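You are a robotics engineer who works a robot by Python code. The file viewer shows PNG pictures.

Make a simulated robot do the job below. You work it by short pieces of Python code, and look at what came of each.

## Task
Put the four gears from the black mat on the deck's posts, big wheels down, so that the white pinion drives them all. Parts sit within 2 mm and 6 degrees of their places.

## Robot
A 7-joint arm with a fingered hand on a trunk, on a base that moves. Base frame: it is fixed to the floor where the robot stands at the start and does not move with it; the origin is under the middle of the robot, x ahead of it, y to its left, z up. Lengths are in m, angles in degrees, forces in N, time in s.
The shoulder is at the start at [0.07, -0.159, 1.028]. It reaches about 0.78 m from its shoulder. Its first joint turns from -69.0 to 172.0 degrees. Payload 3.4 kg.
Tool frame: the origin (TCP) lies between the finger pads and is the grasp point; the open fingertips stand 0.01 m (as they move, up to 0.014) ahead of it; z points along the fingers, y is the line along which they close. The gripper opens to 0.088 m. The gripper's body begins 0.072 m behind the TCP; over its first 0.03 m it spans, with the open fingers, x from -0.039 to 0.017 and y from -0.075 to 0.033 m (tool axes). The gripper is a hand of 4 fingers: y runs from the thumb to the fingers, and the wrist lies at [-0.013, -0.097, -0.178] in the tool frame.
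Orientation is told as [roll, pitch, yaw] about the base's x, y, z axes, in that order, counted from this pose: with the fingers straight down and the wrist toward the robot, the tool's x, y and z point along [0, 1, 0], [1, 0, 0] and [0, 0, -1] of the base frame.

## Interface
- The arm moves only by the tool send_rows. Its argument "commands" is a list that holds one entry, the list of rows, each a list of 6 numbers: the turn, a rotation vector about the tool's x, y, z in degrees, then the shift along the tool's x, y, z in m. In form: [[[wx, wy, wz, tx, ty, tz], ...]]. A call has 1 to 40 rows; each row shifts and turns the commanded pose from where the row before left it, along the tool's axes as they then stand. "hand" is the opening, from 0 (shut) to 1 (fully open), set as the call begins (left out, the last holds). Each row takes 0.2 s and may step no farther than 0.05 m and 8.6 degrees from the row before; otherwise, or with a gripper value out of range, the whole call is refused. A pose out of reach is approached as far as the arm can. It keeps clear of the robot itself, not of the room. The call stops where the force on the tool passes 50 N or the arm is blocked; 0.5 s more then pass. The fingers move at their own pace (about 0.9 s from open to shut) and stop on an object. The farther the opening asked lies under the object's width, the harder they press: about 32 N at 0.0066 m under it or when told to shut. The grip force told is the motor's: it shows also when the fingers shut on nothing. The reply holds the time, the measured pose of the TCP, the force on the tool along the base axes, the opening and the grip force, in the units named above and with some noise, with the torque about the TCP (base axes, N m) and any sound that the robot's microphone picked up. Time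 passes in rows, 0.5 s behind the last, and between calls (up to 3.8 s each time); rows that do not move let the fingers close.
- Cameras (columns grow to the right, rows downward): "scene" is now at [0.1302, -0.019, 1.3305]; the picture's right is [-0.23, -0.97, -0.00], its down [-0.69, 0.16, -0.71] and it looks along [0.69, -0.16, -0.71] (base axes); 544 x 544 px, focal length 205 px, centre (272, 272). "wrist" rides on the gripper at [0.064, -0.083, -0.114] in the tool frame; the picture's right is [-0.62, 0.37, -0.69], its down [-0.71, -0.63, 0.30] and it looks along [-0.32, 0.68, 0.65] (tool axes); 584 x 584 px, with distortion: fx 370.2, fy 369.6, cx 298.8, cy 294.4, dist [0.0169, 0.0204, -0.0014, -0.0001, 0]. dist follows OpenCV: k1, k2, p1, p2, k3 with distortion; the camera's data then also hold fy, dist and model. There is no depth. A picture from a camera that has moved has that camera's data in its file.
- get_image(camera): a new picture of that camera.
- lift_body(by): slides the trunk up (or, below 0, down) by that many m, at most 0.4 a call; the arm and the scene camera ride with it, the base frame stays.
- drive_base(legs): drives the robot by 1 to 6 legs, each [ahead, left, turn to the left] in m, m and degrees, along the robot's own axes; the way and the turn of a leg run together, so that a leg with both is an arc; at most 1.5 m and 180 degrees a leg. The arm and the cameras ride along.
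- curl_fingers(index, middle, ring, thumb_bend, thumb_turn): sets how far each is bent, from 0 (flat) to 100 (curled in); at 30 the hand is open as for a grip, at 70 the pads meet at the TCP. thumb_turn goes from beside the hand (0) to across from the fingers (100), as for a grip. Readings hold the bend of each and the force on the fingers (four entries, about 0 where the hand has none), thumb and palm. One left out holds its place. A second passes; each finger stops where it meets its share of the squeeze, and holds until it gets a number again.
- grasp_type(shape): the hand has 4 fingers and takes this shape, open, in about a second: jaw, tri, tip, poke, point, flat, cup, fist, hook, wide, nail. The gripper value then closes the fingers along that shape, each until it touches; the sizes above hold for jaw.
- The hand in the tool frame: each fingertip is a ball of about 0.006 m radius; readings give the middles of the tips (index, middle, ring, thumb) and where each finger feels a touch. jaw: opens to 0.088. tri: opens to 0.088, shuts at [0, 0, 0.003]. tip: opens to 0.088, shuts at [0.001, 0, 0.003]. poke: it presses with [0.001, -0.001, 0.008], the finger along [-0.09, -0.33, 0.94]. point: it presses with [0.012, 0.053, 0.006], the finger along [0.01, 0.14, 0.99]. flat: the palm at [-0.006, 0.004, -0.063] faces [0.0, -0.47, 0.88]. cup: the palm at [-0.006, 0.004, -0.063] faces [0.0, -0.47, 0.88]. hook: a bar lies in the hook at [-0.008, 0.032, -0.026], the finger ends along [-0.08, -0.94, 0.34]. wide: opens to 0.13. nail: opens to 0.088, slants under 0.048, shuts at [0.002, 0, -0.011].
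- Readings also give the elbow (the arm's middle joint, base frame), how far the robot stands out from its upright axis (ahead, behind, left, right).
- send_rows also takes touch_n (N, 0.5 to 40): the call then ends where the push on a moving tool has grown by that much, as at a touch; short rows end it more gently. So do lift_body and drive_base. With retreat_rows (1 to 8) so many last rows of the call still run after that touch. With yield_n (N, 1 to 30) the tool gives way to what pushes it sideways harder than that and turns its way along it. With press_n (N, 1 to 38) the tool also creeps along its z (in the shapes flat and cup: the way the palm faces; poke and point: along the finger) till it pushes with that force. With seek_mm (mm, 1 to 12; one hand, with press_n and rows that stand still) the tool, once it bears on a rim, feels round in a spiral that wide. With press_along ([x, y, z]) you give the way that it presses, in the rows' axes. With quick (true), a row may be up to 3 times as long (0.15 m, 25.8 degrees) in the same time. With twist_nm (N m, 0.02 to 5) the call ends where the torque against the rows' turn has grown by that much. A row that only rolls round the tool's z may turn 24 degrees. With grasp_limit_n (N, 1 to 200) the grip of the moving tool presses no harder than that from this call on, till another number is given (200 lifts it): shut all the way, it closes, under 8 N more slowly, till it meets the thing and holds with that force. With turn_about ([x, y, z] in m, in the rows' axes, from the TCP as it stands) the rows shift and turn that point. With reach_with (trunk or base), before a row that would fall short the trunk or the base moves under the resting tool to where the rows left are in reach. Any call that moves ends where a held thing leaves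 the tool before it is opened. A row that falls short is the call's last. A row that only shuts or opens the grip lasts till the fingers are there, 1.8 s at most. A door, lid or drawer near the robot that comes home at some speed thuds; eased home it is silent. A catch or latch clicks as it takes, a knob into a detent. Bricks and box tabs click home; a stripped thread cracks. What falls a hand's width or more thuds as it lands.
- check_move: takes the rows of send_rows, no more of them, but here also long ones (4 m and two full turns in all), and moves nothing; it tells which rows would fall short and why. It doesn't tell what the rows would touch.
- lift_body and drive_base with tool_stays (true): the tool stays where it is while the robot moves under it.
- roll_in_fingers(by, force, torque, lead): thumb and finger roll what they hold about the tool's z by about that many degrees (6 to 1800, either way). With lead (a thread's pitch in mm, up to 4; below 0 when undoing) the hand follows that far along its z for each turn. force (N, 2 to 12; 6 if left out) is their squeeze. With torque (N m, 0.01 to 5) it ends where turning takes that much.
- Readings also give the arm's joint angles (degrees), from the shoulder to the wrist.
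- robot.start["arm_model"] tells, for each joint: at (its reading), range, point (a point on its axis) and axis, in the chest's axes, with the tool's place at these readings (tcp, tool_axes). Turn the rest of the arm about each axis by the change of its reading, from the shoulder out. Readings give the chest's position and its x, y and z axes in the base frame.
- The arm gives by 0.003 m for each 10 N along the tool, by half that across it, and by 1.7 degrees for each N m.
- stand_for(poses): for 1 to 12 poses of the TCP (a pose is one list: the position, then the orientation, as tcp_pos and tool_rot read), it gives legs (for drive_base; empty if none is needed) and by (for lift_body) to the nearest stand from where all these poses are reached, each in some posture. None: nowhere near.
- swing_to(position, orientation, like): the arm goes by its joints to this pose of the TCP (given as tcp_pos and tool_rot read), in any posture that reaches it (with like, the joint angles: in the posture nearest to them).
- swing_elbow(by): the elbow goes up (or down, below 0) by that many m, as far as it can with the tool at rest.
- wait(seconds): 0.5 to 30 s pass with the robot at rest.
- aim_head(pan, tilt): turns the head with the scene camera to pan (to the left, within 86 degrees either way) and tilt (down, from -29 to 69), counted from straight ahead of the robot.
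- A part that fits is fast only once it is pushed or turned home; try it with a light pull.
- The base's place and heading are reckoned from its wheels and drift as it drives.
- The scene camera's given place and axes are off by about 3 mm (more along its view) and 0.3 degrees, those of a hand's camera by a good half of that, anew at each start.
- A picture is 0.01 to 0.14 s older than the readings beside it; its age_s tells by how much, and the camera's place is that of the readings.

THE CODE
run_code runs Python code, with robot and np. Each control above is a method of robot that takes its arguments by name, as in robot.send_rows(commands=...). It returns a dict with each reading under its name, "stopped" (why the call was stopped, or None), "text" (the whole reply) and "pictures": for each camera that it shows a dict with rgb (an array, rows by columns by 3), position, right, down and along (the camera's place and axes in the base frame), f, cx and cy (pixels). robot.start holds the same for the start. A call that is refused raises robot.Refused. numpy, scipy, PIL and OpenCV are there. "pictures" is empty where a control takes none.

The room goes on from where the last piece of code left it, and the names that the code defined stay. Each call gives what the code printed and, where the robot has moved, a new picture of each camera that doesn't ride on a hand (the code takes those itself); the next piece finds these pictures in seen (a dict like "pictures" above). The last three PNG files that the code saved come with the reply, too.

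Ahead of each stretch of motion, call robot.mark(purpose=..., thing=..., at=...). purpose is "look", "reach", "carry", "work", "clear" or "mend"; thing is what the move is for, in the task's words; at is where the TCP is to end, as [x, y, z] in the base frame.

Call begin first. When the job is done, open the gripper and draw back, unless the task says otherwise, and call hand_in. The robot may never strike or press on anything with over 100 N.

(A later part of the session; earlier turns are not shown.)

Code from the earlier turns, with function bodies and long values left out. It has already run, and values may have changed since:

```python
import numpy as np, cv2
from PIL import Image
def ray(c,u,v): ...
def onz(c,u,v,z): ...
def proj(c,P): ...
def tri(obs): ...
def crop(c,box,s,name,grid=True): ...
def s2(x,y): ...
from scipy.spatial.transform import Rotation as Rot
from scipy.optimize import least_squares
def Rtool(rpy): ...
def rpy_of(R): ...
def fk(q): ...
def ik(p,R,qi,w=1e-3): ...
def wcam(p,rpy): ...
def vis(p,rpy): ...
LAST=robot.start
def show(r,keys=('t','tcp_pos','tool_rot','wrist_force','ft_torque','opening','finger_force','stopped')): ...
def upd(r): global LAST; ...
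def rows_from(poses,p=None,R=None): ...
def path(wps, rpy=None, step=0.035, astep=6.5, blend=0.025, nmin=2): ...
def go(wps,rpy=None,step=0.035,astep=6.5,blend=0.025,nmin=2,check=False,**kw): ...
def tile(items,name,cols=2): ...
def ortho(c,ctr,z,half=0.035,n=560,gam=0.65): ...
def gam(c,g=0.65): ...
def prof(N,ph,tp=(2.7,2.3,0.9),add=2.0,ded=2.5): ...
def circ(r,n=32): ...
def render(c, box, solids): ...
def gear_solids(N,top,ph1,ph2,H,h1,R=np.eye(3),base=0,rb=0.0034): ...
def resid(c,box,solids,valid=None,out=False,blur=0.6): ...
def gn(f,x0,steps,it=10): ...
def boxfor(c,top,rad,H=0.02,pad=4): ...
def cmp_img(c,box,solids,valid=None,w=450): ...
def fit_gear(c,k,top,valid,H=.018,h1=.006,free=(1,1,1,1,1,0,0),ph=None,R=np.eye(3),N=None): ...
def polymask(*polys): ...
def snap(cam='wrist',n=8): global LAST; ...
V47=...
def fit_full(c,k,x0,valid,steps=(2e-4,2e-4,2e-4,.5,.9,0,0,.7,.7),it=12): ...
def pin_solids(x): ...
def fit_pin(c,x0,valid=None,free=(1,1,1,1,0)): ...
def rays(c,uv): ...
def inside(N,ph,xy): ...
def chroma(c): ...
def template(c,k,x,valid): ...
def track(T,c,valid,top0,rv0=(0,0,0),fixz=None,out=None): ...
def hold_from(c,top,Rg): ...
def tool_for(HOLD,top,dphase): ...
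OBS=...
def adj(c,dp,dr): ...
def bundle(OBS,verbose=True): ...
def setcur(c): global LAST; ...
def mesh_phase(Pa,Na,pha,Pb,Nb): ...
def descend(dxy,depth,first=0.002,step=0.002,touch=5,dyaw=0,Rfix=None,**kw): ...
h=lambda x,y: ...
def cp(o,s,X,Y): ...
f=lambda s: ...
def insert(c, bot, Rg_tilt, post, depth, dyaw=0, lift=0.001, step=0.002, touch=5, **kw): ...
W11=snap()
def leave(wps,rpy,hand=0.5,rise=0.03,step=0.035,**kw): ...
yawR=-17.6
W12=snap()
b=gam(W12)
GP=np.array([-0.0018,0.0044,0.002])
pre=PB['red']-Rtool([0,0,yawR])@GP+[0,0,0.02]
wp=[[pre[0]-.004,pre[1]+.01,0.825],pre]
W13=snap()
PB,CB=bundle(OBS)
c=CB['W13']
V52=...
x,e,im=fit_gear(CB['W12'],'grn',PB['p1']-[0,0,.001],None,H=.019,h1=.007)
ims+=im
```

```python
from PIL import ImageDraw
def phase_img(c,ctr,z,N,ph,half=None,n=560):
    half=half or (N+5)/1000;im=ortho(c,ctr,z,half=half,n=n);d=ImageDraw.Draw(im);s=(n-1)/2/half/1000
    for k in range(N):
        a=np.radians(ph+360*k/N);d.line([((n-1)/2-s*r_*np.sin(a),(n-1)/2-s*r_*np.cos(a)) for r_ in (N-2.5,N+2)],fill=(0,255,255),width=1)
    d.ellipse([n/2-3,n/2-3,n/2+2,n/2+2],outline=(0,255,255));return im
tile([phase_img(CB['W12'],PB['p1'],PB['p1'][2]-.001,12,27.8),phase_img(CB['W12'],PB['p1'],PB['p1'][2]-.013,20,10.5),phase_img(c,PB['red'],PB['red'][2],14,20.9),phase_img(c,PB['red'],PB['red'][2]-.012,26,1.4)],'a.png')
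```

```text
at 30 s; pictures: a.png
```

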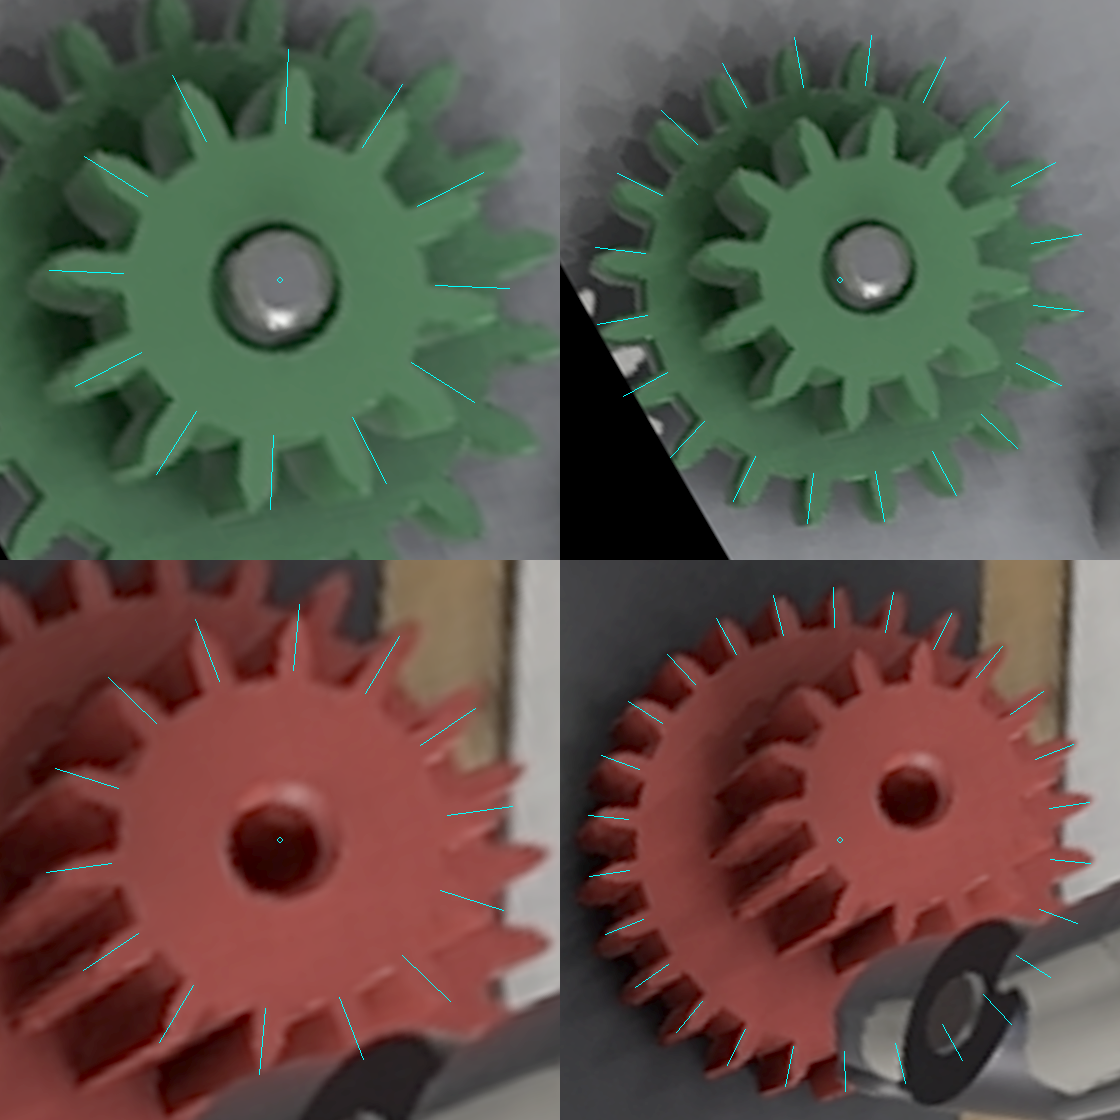

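```python
phGs=23.7
setcur(c);tgt=PB['red']-Rtool([0,0,yawR])@GP;print(tgt,c['tcp'])
r=go([tgt+[0,0,.01],tgt],[0,0,yawR],step=0.008,hand=0.47)
W14=snap();print(W14['R'].T@(onz(W14,281,358,PB['red'][2])-W14['tcp']))
crop(gam(W14),(190,290,350,450),6,'a.png');print(proj(W14,PB['red']))
```

```text
[ 0.62100217 -0.2719904   0.7601358 ] [ 0.62332192 -0.27158702  0.77959703]
{'t': 31.5, 'tcp_pos': [0.6211, -0.2727, 0.7585], 'tool_rot': [0.1, -0.1, -17.3], 'wrist_force': [0.9, -0.3, 1.2], 'ft_torque': [0.0, -0.01, -0.03], 'opening': 0.0406, 'finger_force': 0.0, 'stopped': None}
settled [ 0.6215 -0.2727  0.7596] [  0.11  -0.04 -17.2 ] sd [0. 0. 0.]
[-0.00105847  0.00372976  0.00149812]
[[281.39357798 358.54322826]]
at 32 s; pictures: scene, a.png
```

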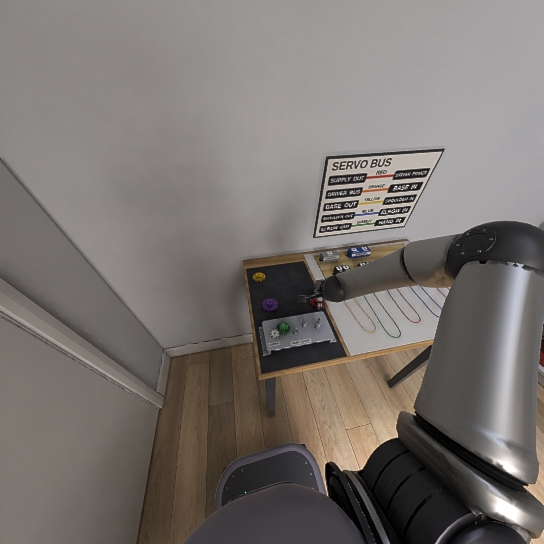

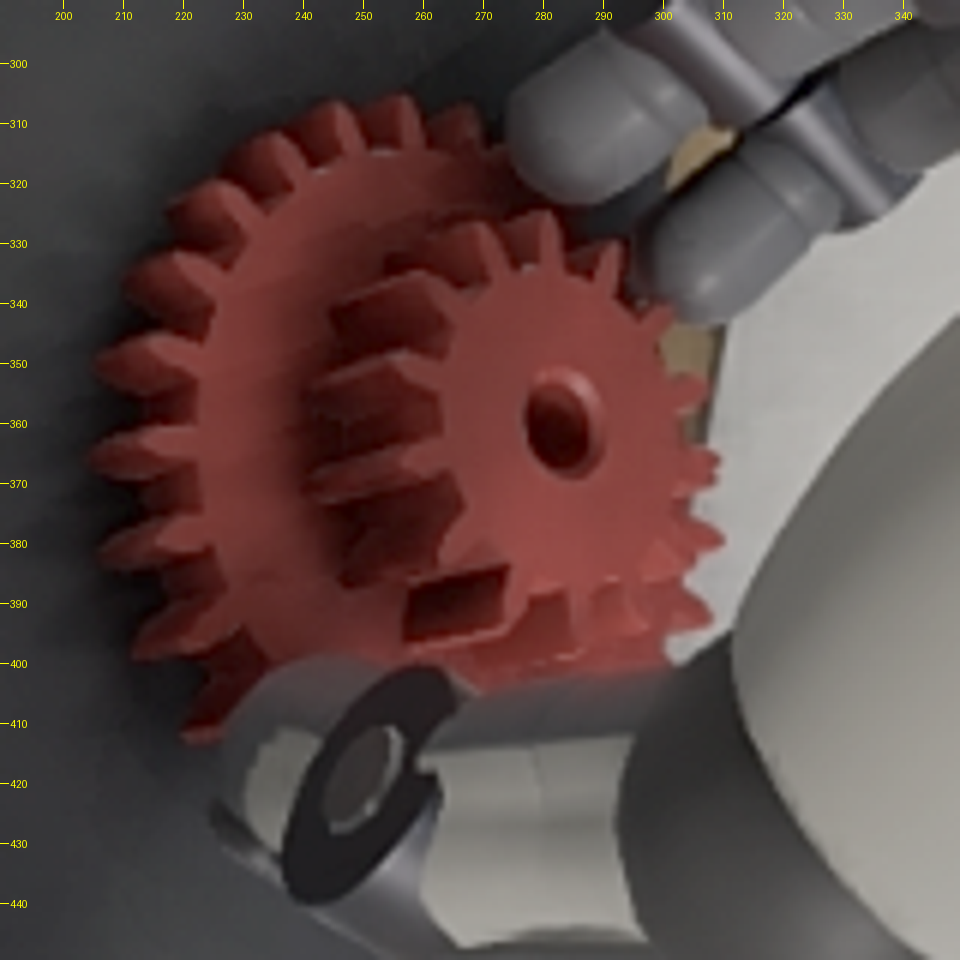

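```python
r=upd(robot.send_rows(commands=[[[0,0,0,0,0,-0.0008],[0]*6,[0]*6]],hand=0));show(r,('tcp_pos','wrist_force','opening','finger_force','finger forces','fingertips','touch','stopped'))
W15=snap();tile([(gam(W14),(198,298,318,418),6),(gam(W15),(198,298,318,418),6)],'a.png')
```

```text
{'tcp_pos': [0.6209, -0.2721, 0.7599], 'wrist_force': [-0.7, -0.5, 0.3], 'opening': 0.0289, 'finger_force': 8.8, 'finger forces': [0.0, 1.7, 0.1, 0.0, 1.7, 0.0], 'fingertips': [[0.0066, 0.0209, 0.0026], [-0.0079, 0.0154, 0.0026], [-0.0209, -0.0056, -0.0469], [-0.0001, -0.0238, 0.0023]], 'touch': [None, [-0.0049, 0.0119, 0.0028], None, [0.0016, -0.0188, 0.0027]], 'stopped': None}
settled [ 0.6209 -0.2709  0.7596] [  0.1   -0.05 -17.14] sd [0. 0. 0.]
at 33 s; pictures: scene, a.png
```

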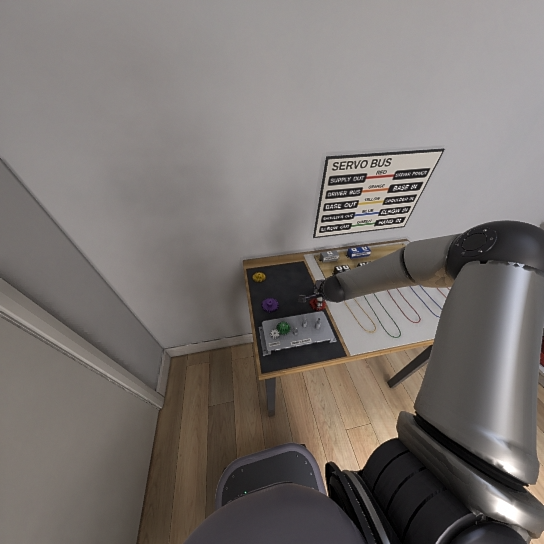

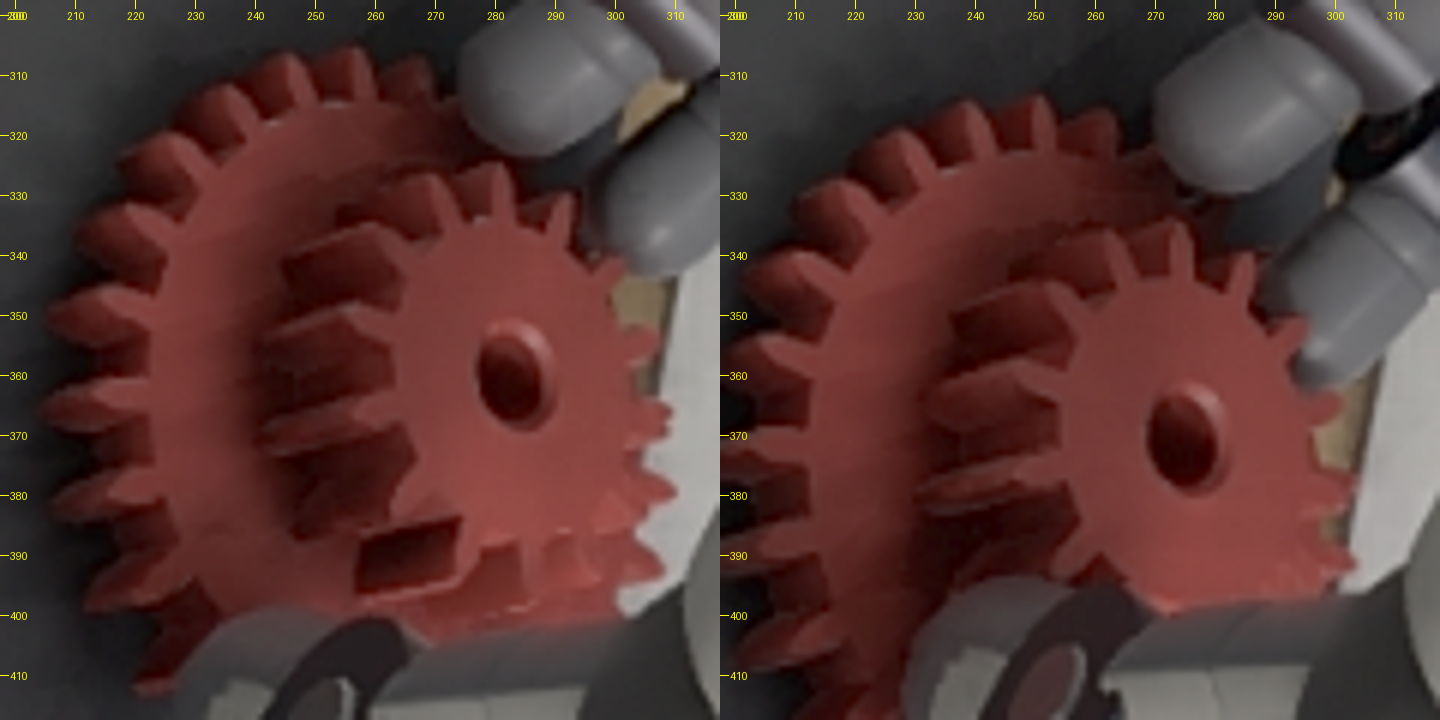

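```python
r=upd(robot.send_rows(commands=[[[0]*6]*4],hand=0));show(r,('t','tcp_pos','wrist_force','opening','finger_force','finger forces','fingertips','touch','stopped'))
W15=snap();tile([(gam(W14),(188,298,318,428),6),(gam(W15),(188,298,318,428),6)],'a.png')
```

```text
{'t': 34.3, 'tcp_pos': [0.621, -0.272, 0.76], 'wrist_force': [0.6, 0.2, -0.4], 'opening': 0.0213, 'finger_force': 10.3, 'finger forces': [2.6, 10.0, 0.0, 0.0, 11.1, 0.0], 'fingertips': [[0.0055, 0.0165, 0.0026], [-0.009, 0.0141, 0.0038], [-0.0204, -0.0047, -0.0533], [0.0011, -0.0198, 0.0021]], 'touch': [[0.0048, 0.0132, 0.0029], [-0.0073, 0.011, 0.0051], None, [-0.0002, -0.0169, 0.0032]], 'stopped': None}
settled [ 0.6211 -0.271   0.7597] [  0.09  -0.07 -17.13] sd [0. 0. 0.]
at 34 s; pictures: scene, a.png
```

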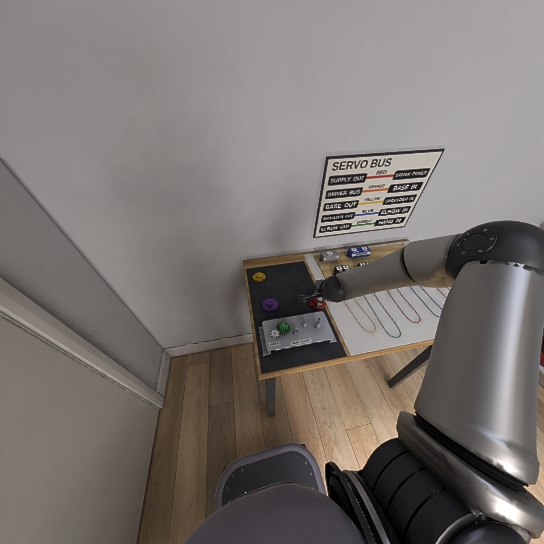

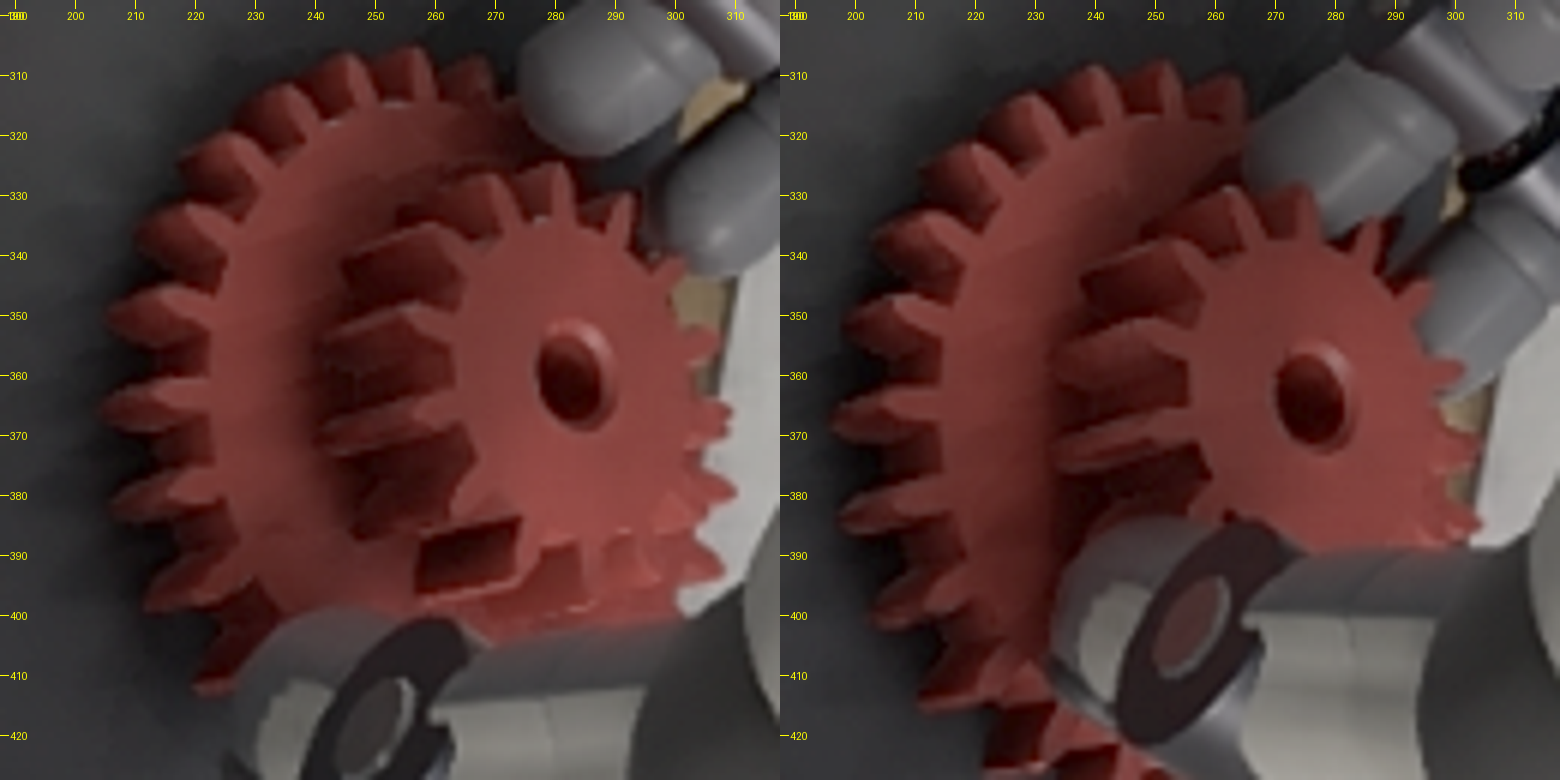

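```python
c14=W14;top14=onz(W14,283.4,359.9,PB['red'][2]);print(top14)
x14,e,im=fit_gear(W14,'red',top14,V47,H=.019,h1=.007,free=(0,0,0,1,1,0,0));print(x14.round(4).tolist())
V47r=V47.copy();V47r[:330,272:]=False
TR=template(W14,'red',x14,V47r)
VHr=polymask([(230,405),(233,390),(243,381),(268,381),(278,387),(308,386),(320,365),(360,325),(430,305),(584,305),(584,584),(320,470),(250,424)],[(304,386),(303,355),(296,340),(288,331),(276,326),(264,325),(262,310),(300,270),(400,250),(400,404)])
top,Rg,rv,e=track(TR,W15,VHr,onz(W15,276.8,363.2,PB['red'][2]));HOLD=hold_from(W15,top,Rg);print(top.round(4),rv.round(1),e,HOLD['p'].round(4))
phR=mesh_phase(PB['p1'],12,phGs,PB['p2'],26);pit=360/26;dph=(phR-x14[3]+pit/2)%pit-pit/2;print(phR,dph)
p_,rpy_=tool_for(HOLD,PB['p2']+[0,0,.019+.009],dph);print(p_,rpy_)
c0=np.array(LAST['tcp_pos'])
wp=[c0+[0,0,0.07],[p_[0]+.01,p_[1]-.01,0.862],[p_[0],p_[1],0.845],p_]
go(wp,rpy_,check=True)
```

```text
[ 0.6245302  -0.27623493  0.7581358 ]
[0.6245, -0.2762, 0.7581, 0.4802, 20.819, 0.019, 0.007]
[ 0.6218 -0.2726  0.7566] [ 2.2  0.5 -1.7] 0.4483669450920561 [-0.0014  0.0012  0.0031]
10.78985882774056 -3.5364634217642
[ 0.51606421 -0.15565817  0.82962683] [ -1.84875259  -1.1680837  -18.90709104]
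every row is in reach
fingertips at the last pose, as now bent (base frame): [[0.534, -0.155, 0.827], [0.527, -0.169, 0.826], [0.504, -0.173, 0.885], [0.498, -0.149, 0.827]]
at 34 s; pictures: scene
```

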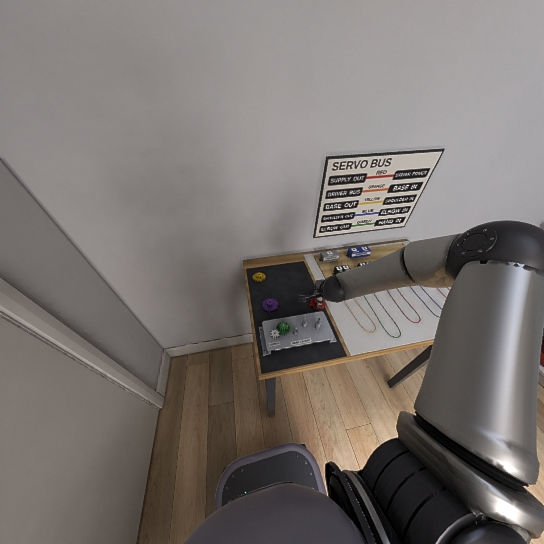

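```python
top,Rg,rv,e=track(TR,W15,VHr,onz(W15,276.8,363.2,PB['red'][2]),fixz=PB['red'][2]+.0002);print(top.round(4),rv.round(1),e)
Rg=Rot.from_rotvec(np.radians([0,0,rv[2]])).as_matrix();HOLD=hold_from(W15,top,Rg);print(HOLD['p'])
p_,rpy_=tool_for(HOLD,PB['p2']+[0,0,.019+.009],dph);print(p_,rpy_)
wp=[c0+[0,0,0.07],[p_[0]+.015,p_[1]-.015,0.86],[p_[0],p_[1],0.847],p_]
robot.mark(purpose='carry',thing='red gear',at=list(p_-[0,0,.029]))
r=go(wp,rpy_,step=0.028);show(r,('finger forces','fingertips','touch','joint angles'))
W16=snap();tile([(gam(W14),(188,298,318,428),6),(gam(W16),(188,298,318,428),6)],'a.png');Image.fromarray(gam(W16)['rgb']).resize((1168,1168),Image.BICUBIC).save('w.png')
print({k:proj(W16,PB[k])[0].round(1) for k in PB})
```

```text
[ 0.621  -0.2717  0.7583] [ 1.9  1.1 -2.2] 0.4685096298793465
[-0.00069773  0.00013312  0.00136893]
[ 0.5168864  -0.15677573  0.82795773] [  0.0931082   -0.0733652  -18.46887642]
{'t': 37.1, 'tcp_pos': [0.5154, -0.1563, 0.8282], 'tool_rot': [-0.2, -0.1, -18.7], 'wrist_force': [0.3, 0.2, -1.3], 'ft_torque': [-0.01, 0.01, 0.0], 'opening': 0.0213, 'finger_force': 10.4, 'stopped': None}
{'finger forces': [2.5, 10.7, 0.0, 0.0, 11.3, 0.0], 'fingertips': [[0.0076, 0.0149, 0.0032], [-0.009, 0.0141, 0.0038], [-0.021, -0.004, -0.0551], [-0.0012, -0.0206, 0.0034]], 'touch': [[0.004, 0.0126, 0.0032], [-0.0068, 0.0116, 0.0046], None, [-0.001, -0.0177, 0.0026]], 'joint angles': [153.5, 23.7, 13.9, 139.8, 57.7, 41.7, -51.2]}
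settled [ 0.517  -0.1559  0.8283] [ -0.08  -0.07 -18.51] sd [0. 0. 0.]
{'s1': array([164. , 322.6]), 'p1': array([184. , 311.6]), 's2': array([214.8, 382.2]), 'p2': array([238.5, 375.8]), 's3': array([279.6, 371. ]), 'p3': array([305. , 364.5]), 's4': array([330.5, 416.2]), 'p4': array([358.5, 412.9]), 'pin': array([ 99.1, 312.9]), 'pur': array([196.7, 165.3]), 'yel': array([231. ,  50.5]), 'red': array([348.4, 314.6]), 'grn': array([323. , 169.8])}
at 37 s; pictures: scene, a.png, w.png
```

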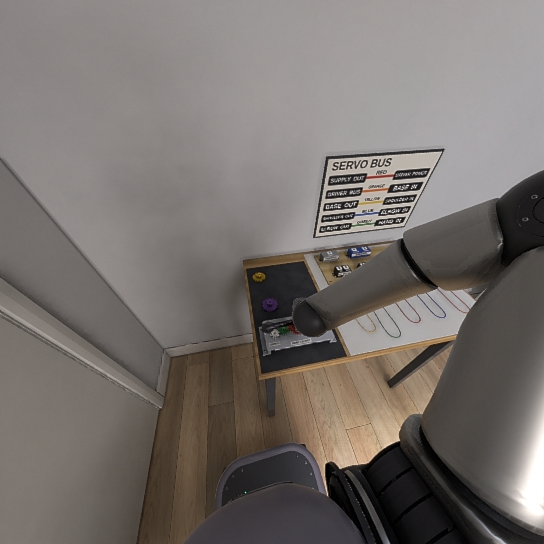

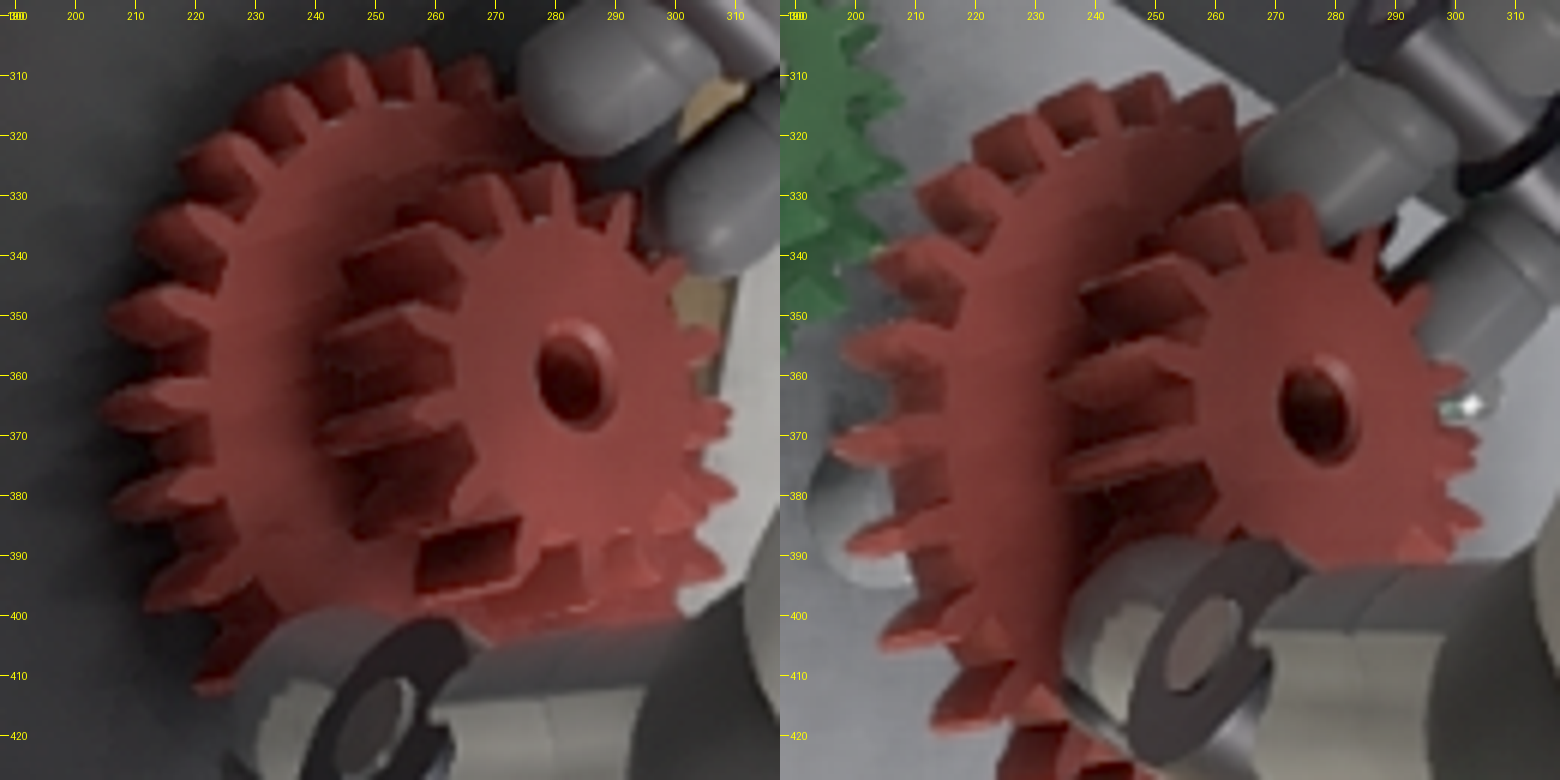

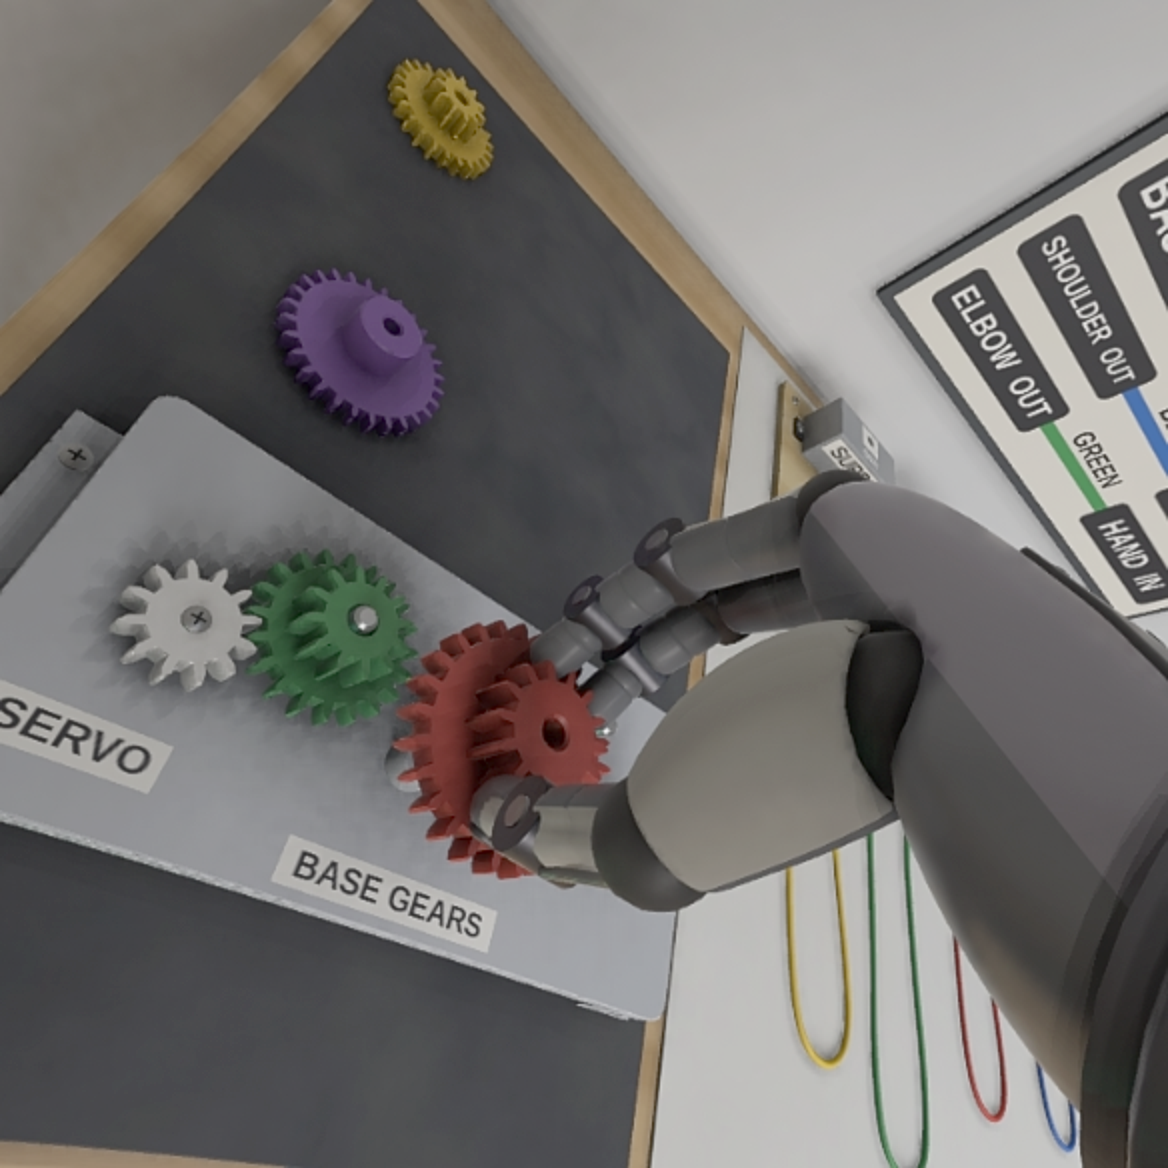

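```python
A=[((577,375),(541,410),0),((627,192),(597,230),.5),((556,165),(520,195),.5),((489,174),(453,203),.5),((430,222),(387,255),.5),((410,308),(367,342),.5),((717,344),(688,374),.5),((683,258),(651,285),.5),
((102,321),(60,351),19),((99,411),(52,446),19),((107,511),(64,547),19),((142,607),(99,648),19),((131,240),(92,268),19),((415,46),(377,74),12.5),((348,52),(310,83),12.5),((285,84),(246,115),12.5),((483,57),(445,85),12.5)]
def pnp(c0_,top0,cn,A,org,s_,prior=None):
    P3=np.array([onz(c0_,*cp(org,s_,*a),top0[2]-z/1000)-top0 for a,b,z in A]);uv=np.array([cp(org,s_,*b) for a,b,z in A])
    def f(s):
        e=(proj(cn,P3@Rot.from_rotvec(np.radians(s[3:])).as_matrix().T+s[:3]/1000)-uv).ravel()/.45
        return e if prior is None else np.r_[e,(s[2]-prior[0]*1000)/prior[1]]
    s=least_squares(f,np.r_[cn['tcp']*1000,0,0,0],loss='soft_l1');Rm=Rot.from_rotvec(np.radians(s.x[3:])).as_matrix()
    top=s.x[:3]/1000;bot=top+Rm@[0,0,-.019]
    print(s.x.round(1),'rms',(np.std(s.fun)*.45).round(2),'bottom',(bot*1000).round(1),'tool',(hold_from(cn,top,Rm)['p']*1000).round(1));return top,Rm,s.x[3:],bot
b=gam(W16)
tile([(b,(80,290,120,330),10),(b,(162,290,202,330),10),(b,(285,345,325,385),10),(b,(176,143,216,183),10),(b,(210,30,250,70),10)],'b.png',3)
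pnp(W14,top14,W16,A,(188,298),6);pnp(W14,top14,W16,A,(188,298),6,prior=(W16['tcp'][2]-.0015,.4))
top,Rg,rv,e=track(TR,W16,VHr,W16['tcp']+W16['R']@HOLD['p'],(0,0,-3));print(top.round(4),rv.round(1),e)
```

```text
[ 5.169e+02 -1.578e+02  8.258e+02 -6.000e-01  4.000e-01 -1.500e+00] rms 0.44 bottom [ 516.8 -157.9  806.8] tool [-1.8  0.5  2.5]
[ 5.167e+02 -1.575e+02  8.262e+02 -6.000e-01  5.000e-01 -1.600e+00] rms 0.46 bottom [ 516.5 -157.7  807.2] tool [-1.6  0.3  2.1]
[ 0.5157 -0.1565  0.8273] [ 1.3  1.6 -2. ] 0.7272821254961225
at 37 s; pictures: b.png
```

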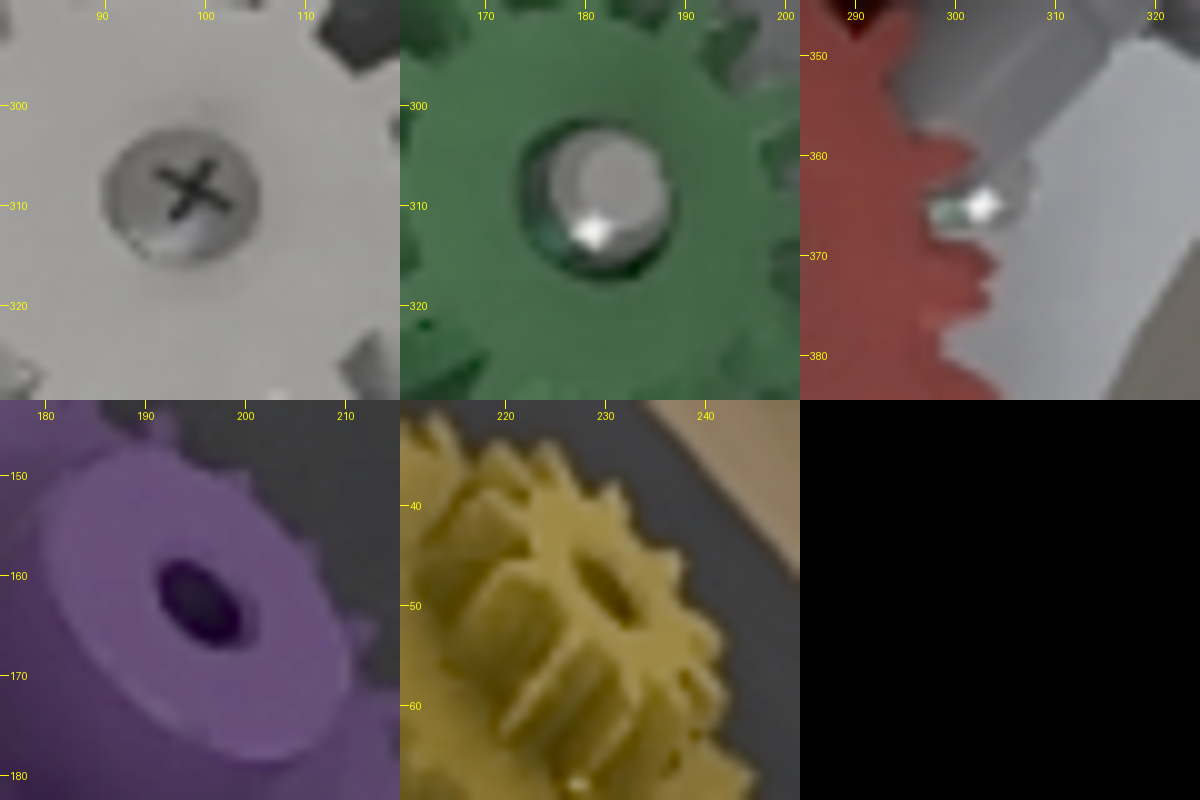

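```python
OBS['W16']=(W16,dict(pin=(97.5,309.1),p1=(183.5,307.5),p3=(304.6,362.0),pur=(196.2,162.5),yel=(230.5,48.5)))
PB,CB=bundle(OBS,False);c=CB['W16'];print(c['tcp'],W16['tcp'],PB['p2'])
top,Rg,rv,bot=pnp(W14,top14,c,A,(188,298),6,prior=(c['tcp'][2]-.0018,.5))
# phase of the near (meshing) teeth, checked in the earlier flat view
ph_now=1.0+rv[2];dy=(phR-ph_now+pit/2)%pit-pit/2;print('dyaw',dy)
tile([phase_img(W14,top14,top14[2]-.012,26,1.0),phase_img(c,top,top[2]-.012,26,ph_now),phase_img(c,PB['p1'],PB['p1'][2]-.001,12,phGs)],'a.png',3)
```

```text
[ 0.51619978 -0.1569182   0.82766467] [ 0.51696122 -0.15590983  0.82828998] [ 0.51687569 -0.15711347  0.79904701]
[ 5.160e+02 -1.586e+02  8.254e+02 -7.000e-01  4.000e-01 -1.600e+00] rms 0.44 bottom [ 515.9 -158.8  806.4] tool [-1.7  0.4  2.3]
dyaw -2.4757227826741364
at 37 s; pictures: a.png
```

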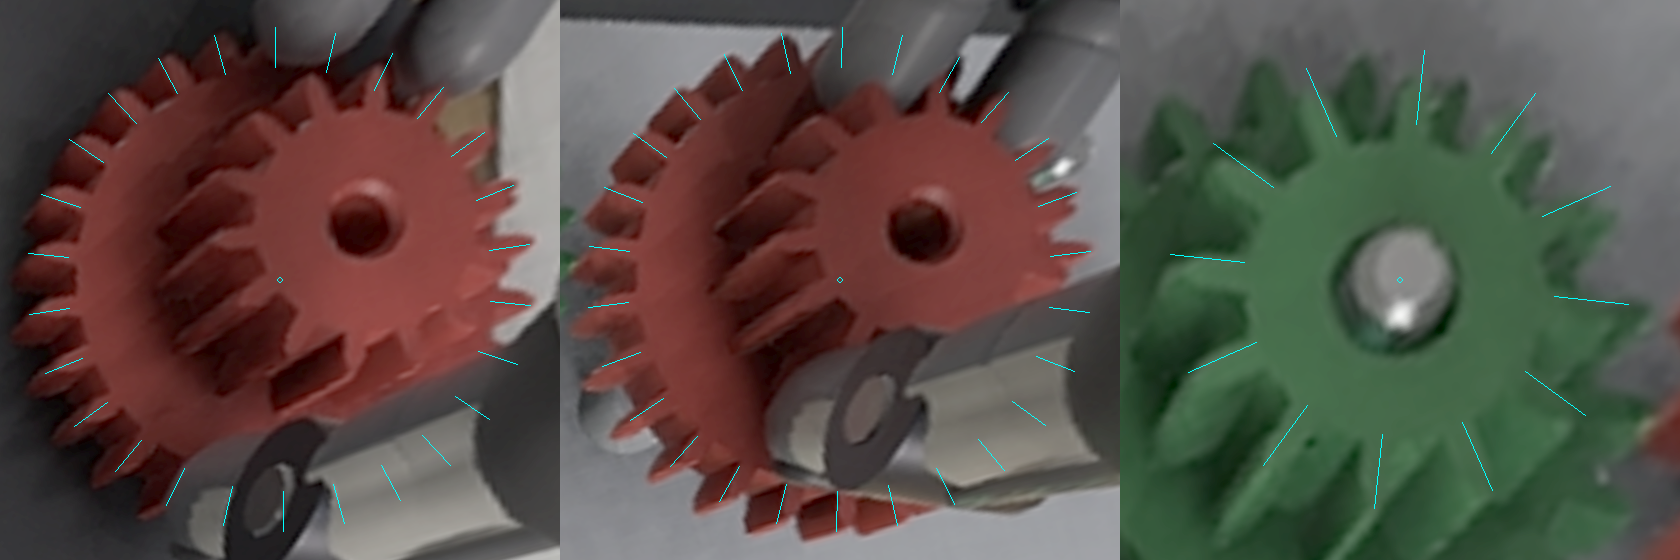

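```python
r=insert(c,bot,(-0.3,0.4),PB['p2'],0.0295,dyaw=-2.0,lift=-0.002)
W17=snap();crop(gam(W17),(130,270,350,450),6,'a.png')
```

```text
{'t': 40.9, 'tcp_pos': [0.5175, -0.1556, 0.7996], 'tool_rot': [0.4, 0.1, -20.7], 'wrist_force': [-1.5, -0.1, 1.6], 'ft_torque': [-0.01, 0.02, 0.01], 'opening': 0.0228, 'finger_force': 11.0, 'stopped': None}
{'finger forces': [2.7, 12.0, 0.0, 0.0, 13.7, 0.1], 'touch': [[0.004, 0.0138, 0.0027], [-0.007, 0.0112, 0.0047], None, [-0.0012, -0.0179, 0.0031]]}
[]
settled [ 0.5187 -0.1535  0.7994] [  0.48   0.12 -20.63] sd [0. 0. 0.]
at 41 s; pictures: scene, a.png
```

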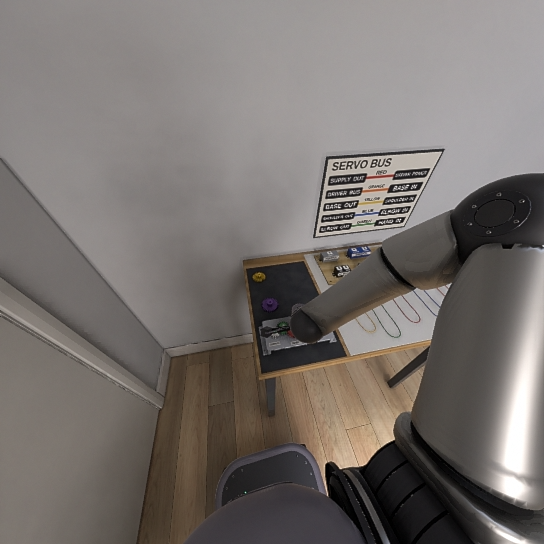

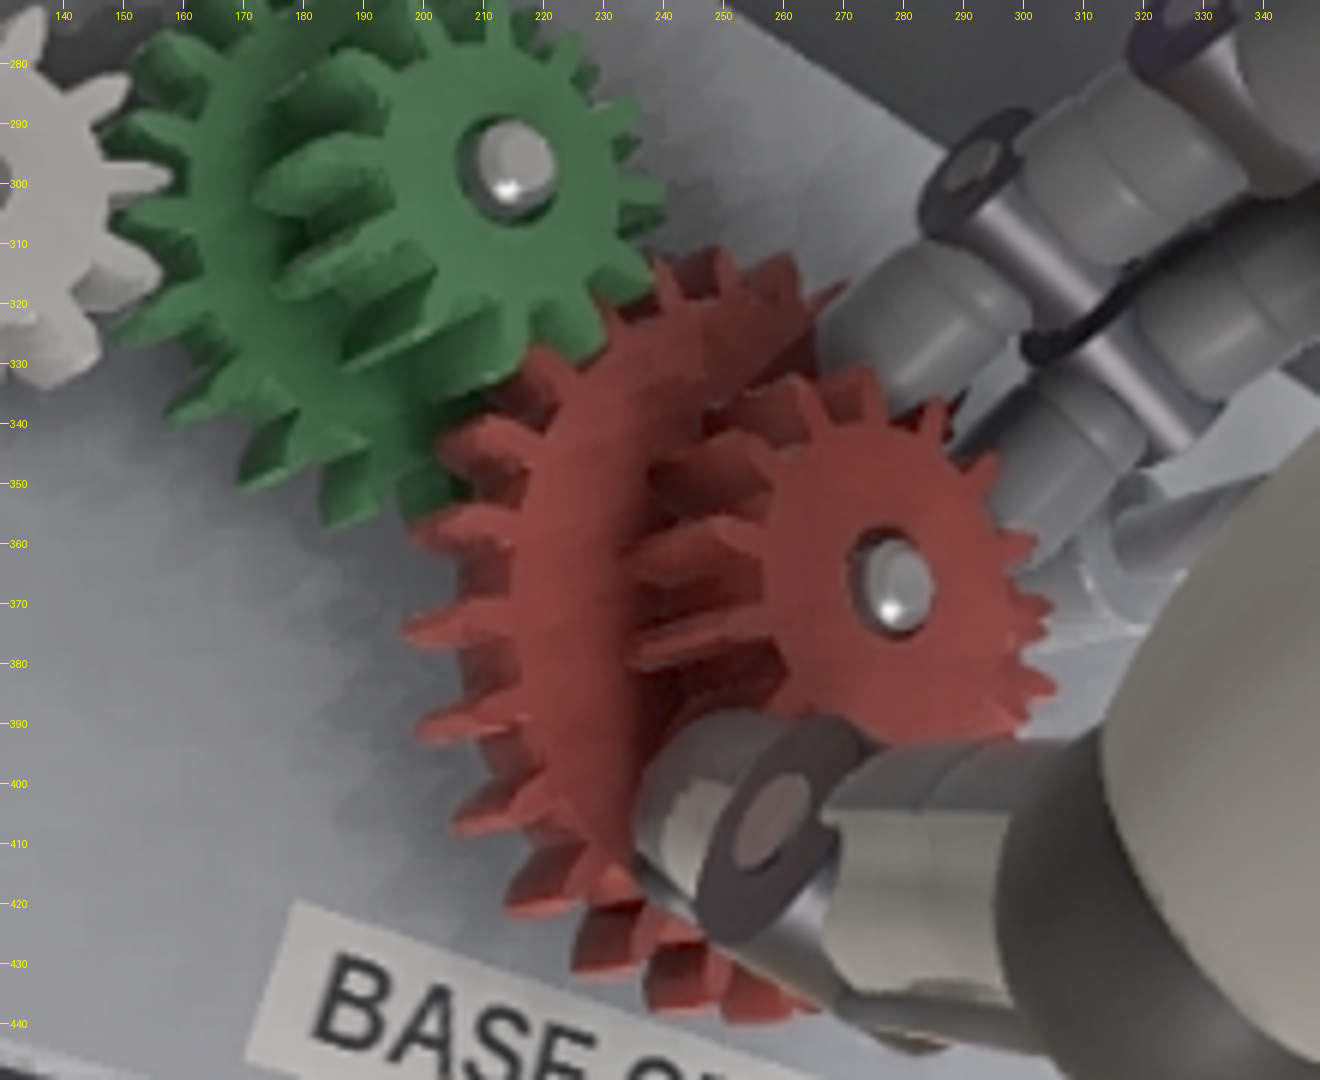

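```python
yawY=-19.7;GP=np.array([-0.0018,0.004,0.0025])
pre=PB['yel']-Rtool([0,0,yawY])@GP+[0,0,0.022]
robot.mark(purpose='clear',thing='red gear',at=[0.53,-0.153,0.845])
r=leave([[0.55,-0.149,0.85]],[0,0,yawY],hand=0.48,rise=0.025)
W18=snap()
robot.mark(purpose='reach',thing='yellow gear',at=list(pre-[0,0,.022]))
wp=[[pre[0]-.015,pre[1]-.003,0.815],pre];go(wp,[0,0,yawY],check=True)
r=go(wp,[0,0,yawY],step=0.04,hand=0.52)
W19=snap();Image.fromarray(gam(W18)['rgb']).resize((1168,1168),Image.BICUBIC).save('w.png');crop(gam(W19),(170,280,350,460),6,'a.png');print(proj(W19,PB['yel']),LAST['joint angles'])
```

```text
every row is in reach
{'t': 43.7, 'tcp_pos': [0.5487, -0.1507, 0.8491], 'tool_rot': [0.1, -0.3, -19.7], 'wrist_force': [0.7, 0.3, 0.3], 'ft_torque': [0.0, -0.03, 0.0], 'opening': 0.0428, 'finger_force': 0.0, 'stopped': None}
settled [ 0.5493 -0.1486  0.848 ] [  0.27  -0.24 -19.69] sd [0. 0. 0.]
every row is in reach
fingertips at the last pose, as now bent (base frame): [[0.817, -0.1, 0.78], [0.813, -0.113, 0.78], [0.777, -0.115, 0.83], [0.763, -0.088, 0.781]]
{'t': 46.5, 'tcp_pos': [0.7895, -0.0965, 0.7818], 'tool_rot': [-0.2, 0.1, -19.8], 'wrist_force': [0.1, -0.6, 0.3], 'ft_torque': [0.0, -0.01, -0.01], 'opening': 0.0452, 'finger_force': 0.0, 'stopped': None}
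settled [ 0.7895 -0.0968  0.7827] [ -0.29   0.05 -19.7 ] sd [0. 0. 0.]
[[243.62850328 365.40051926]] [107.1, 5.5, 30.9, 55.5, 101.8, 40.1, -107.3]
at 47 s; pictures: scene, w.png, a.png
```

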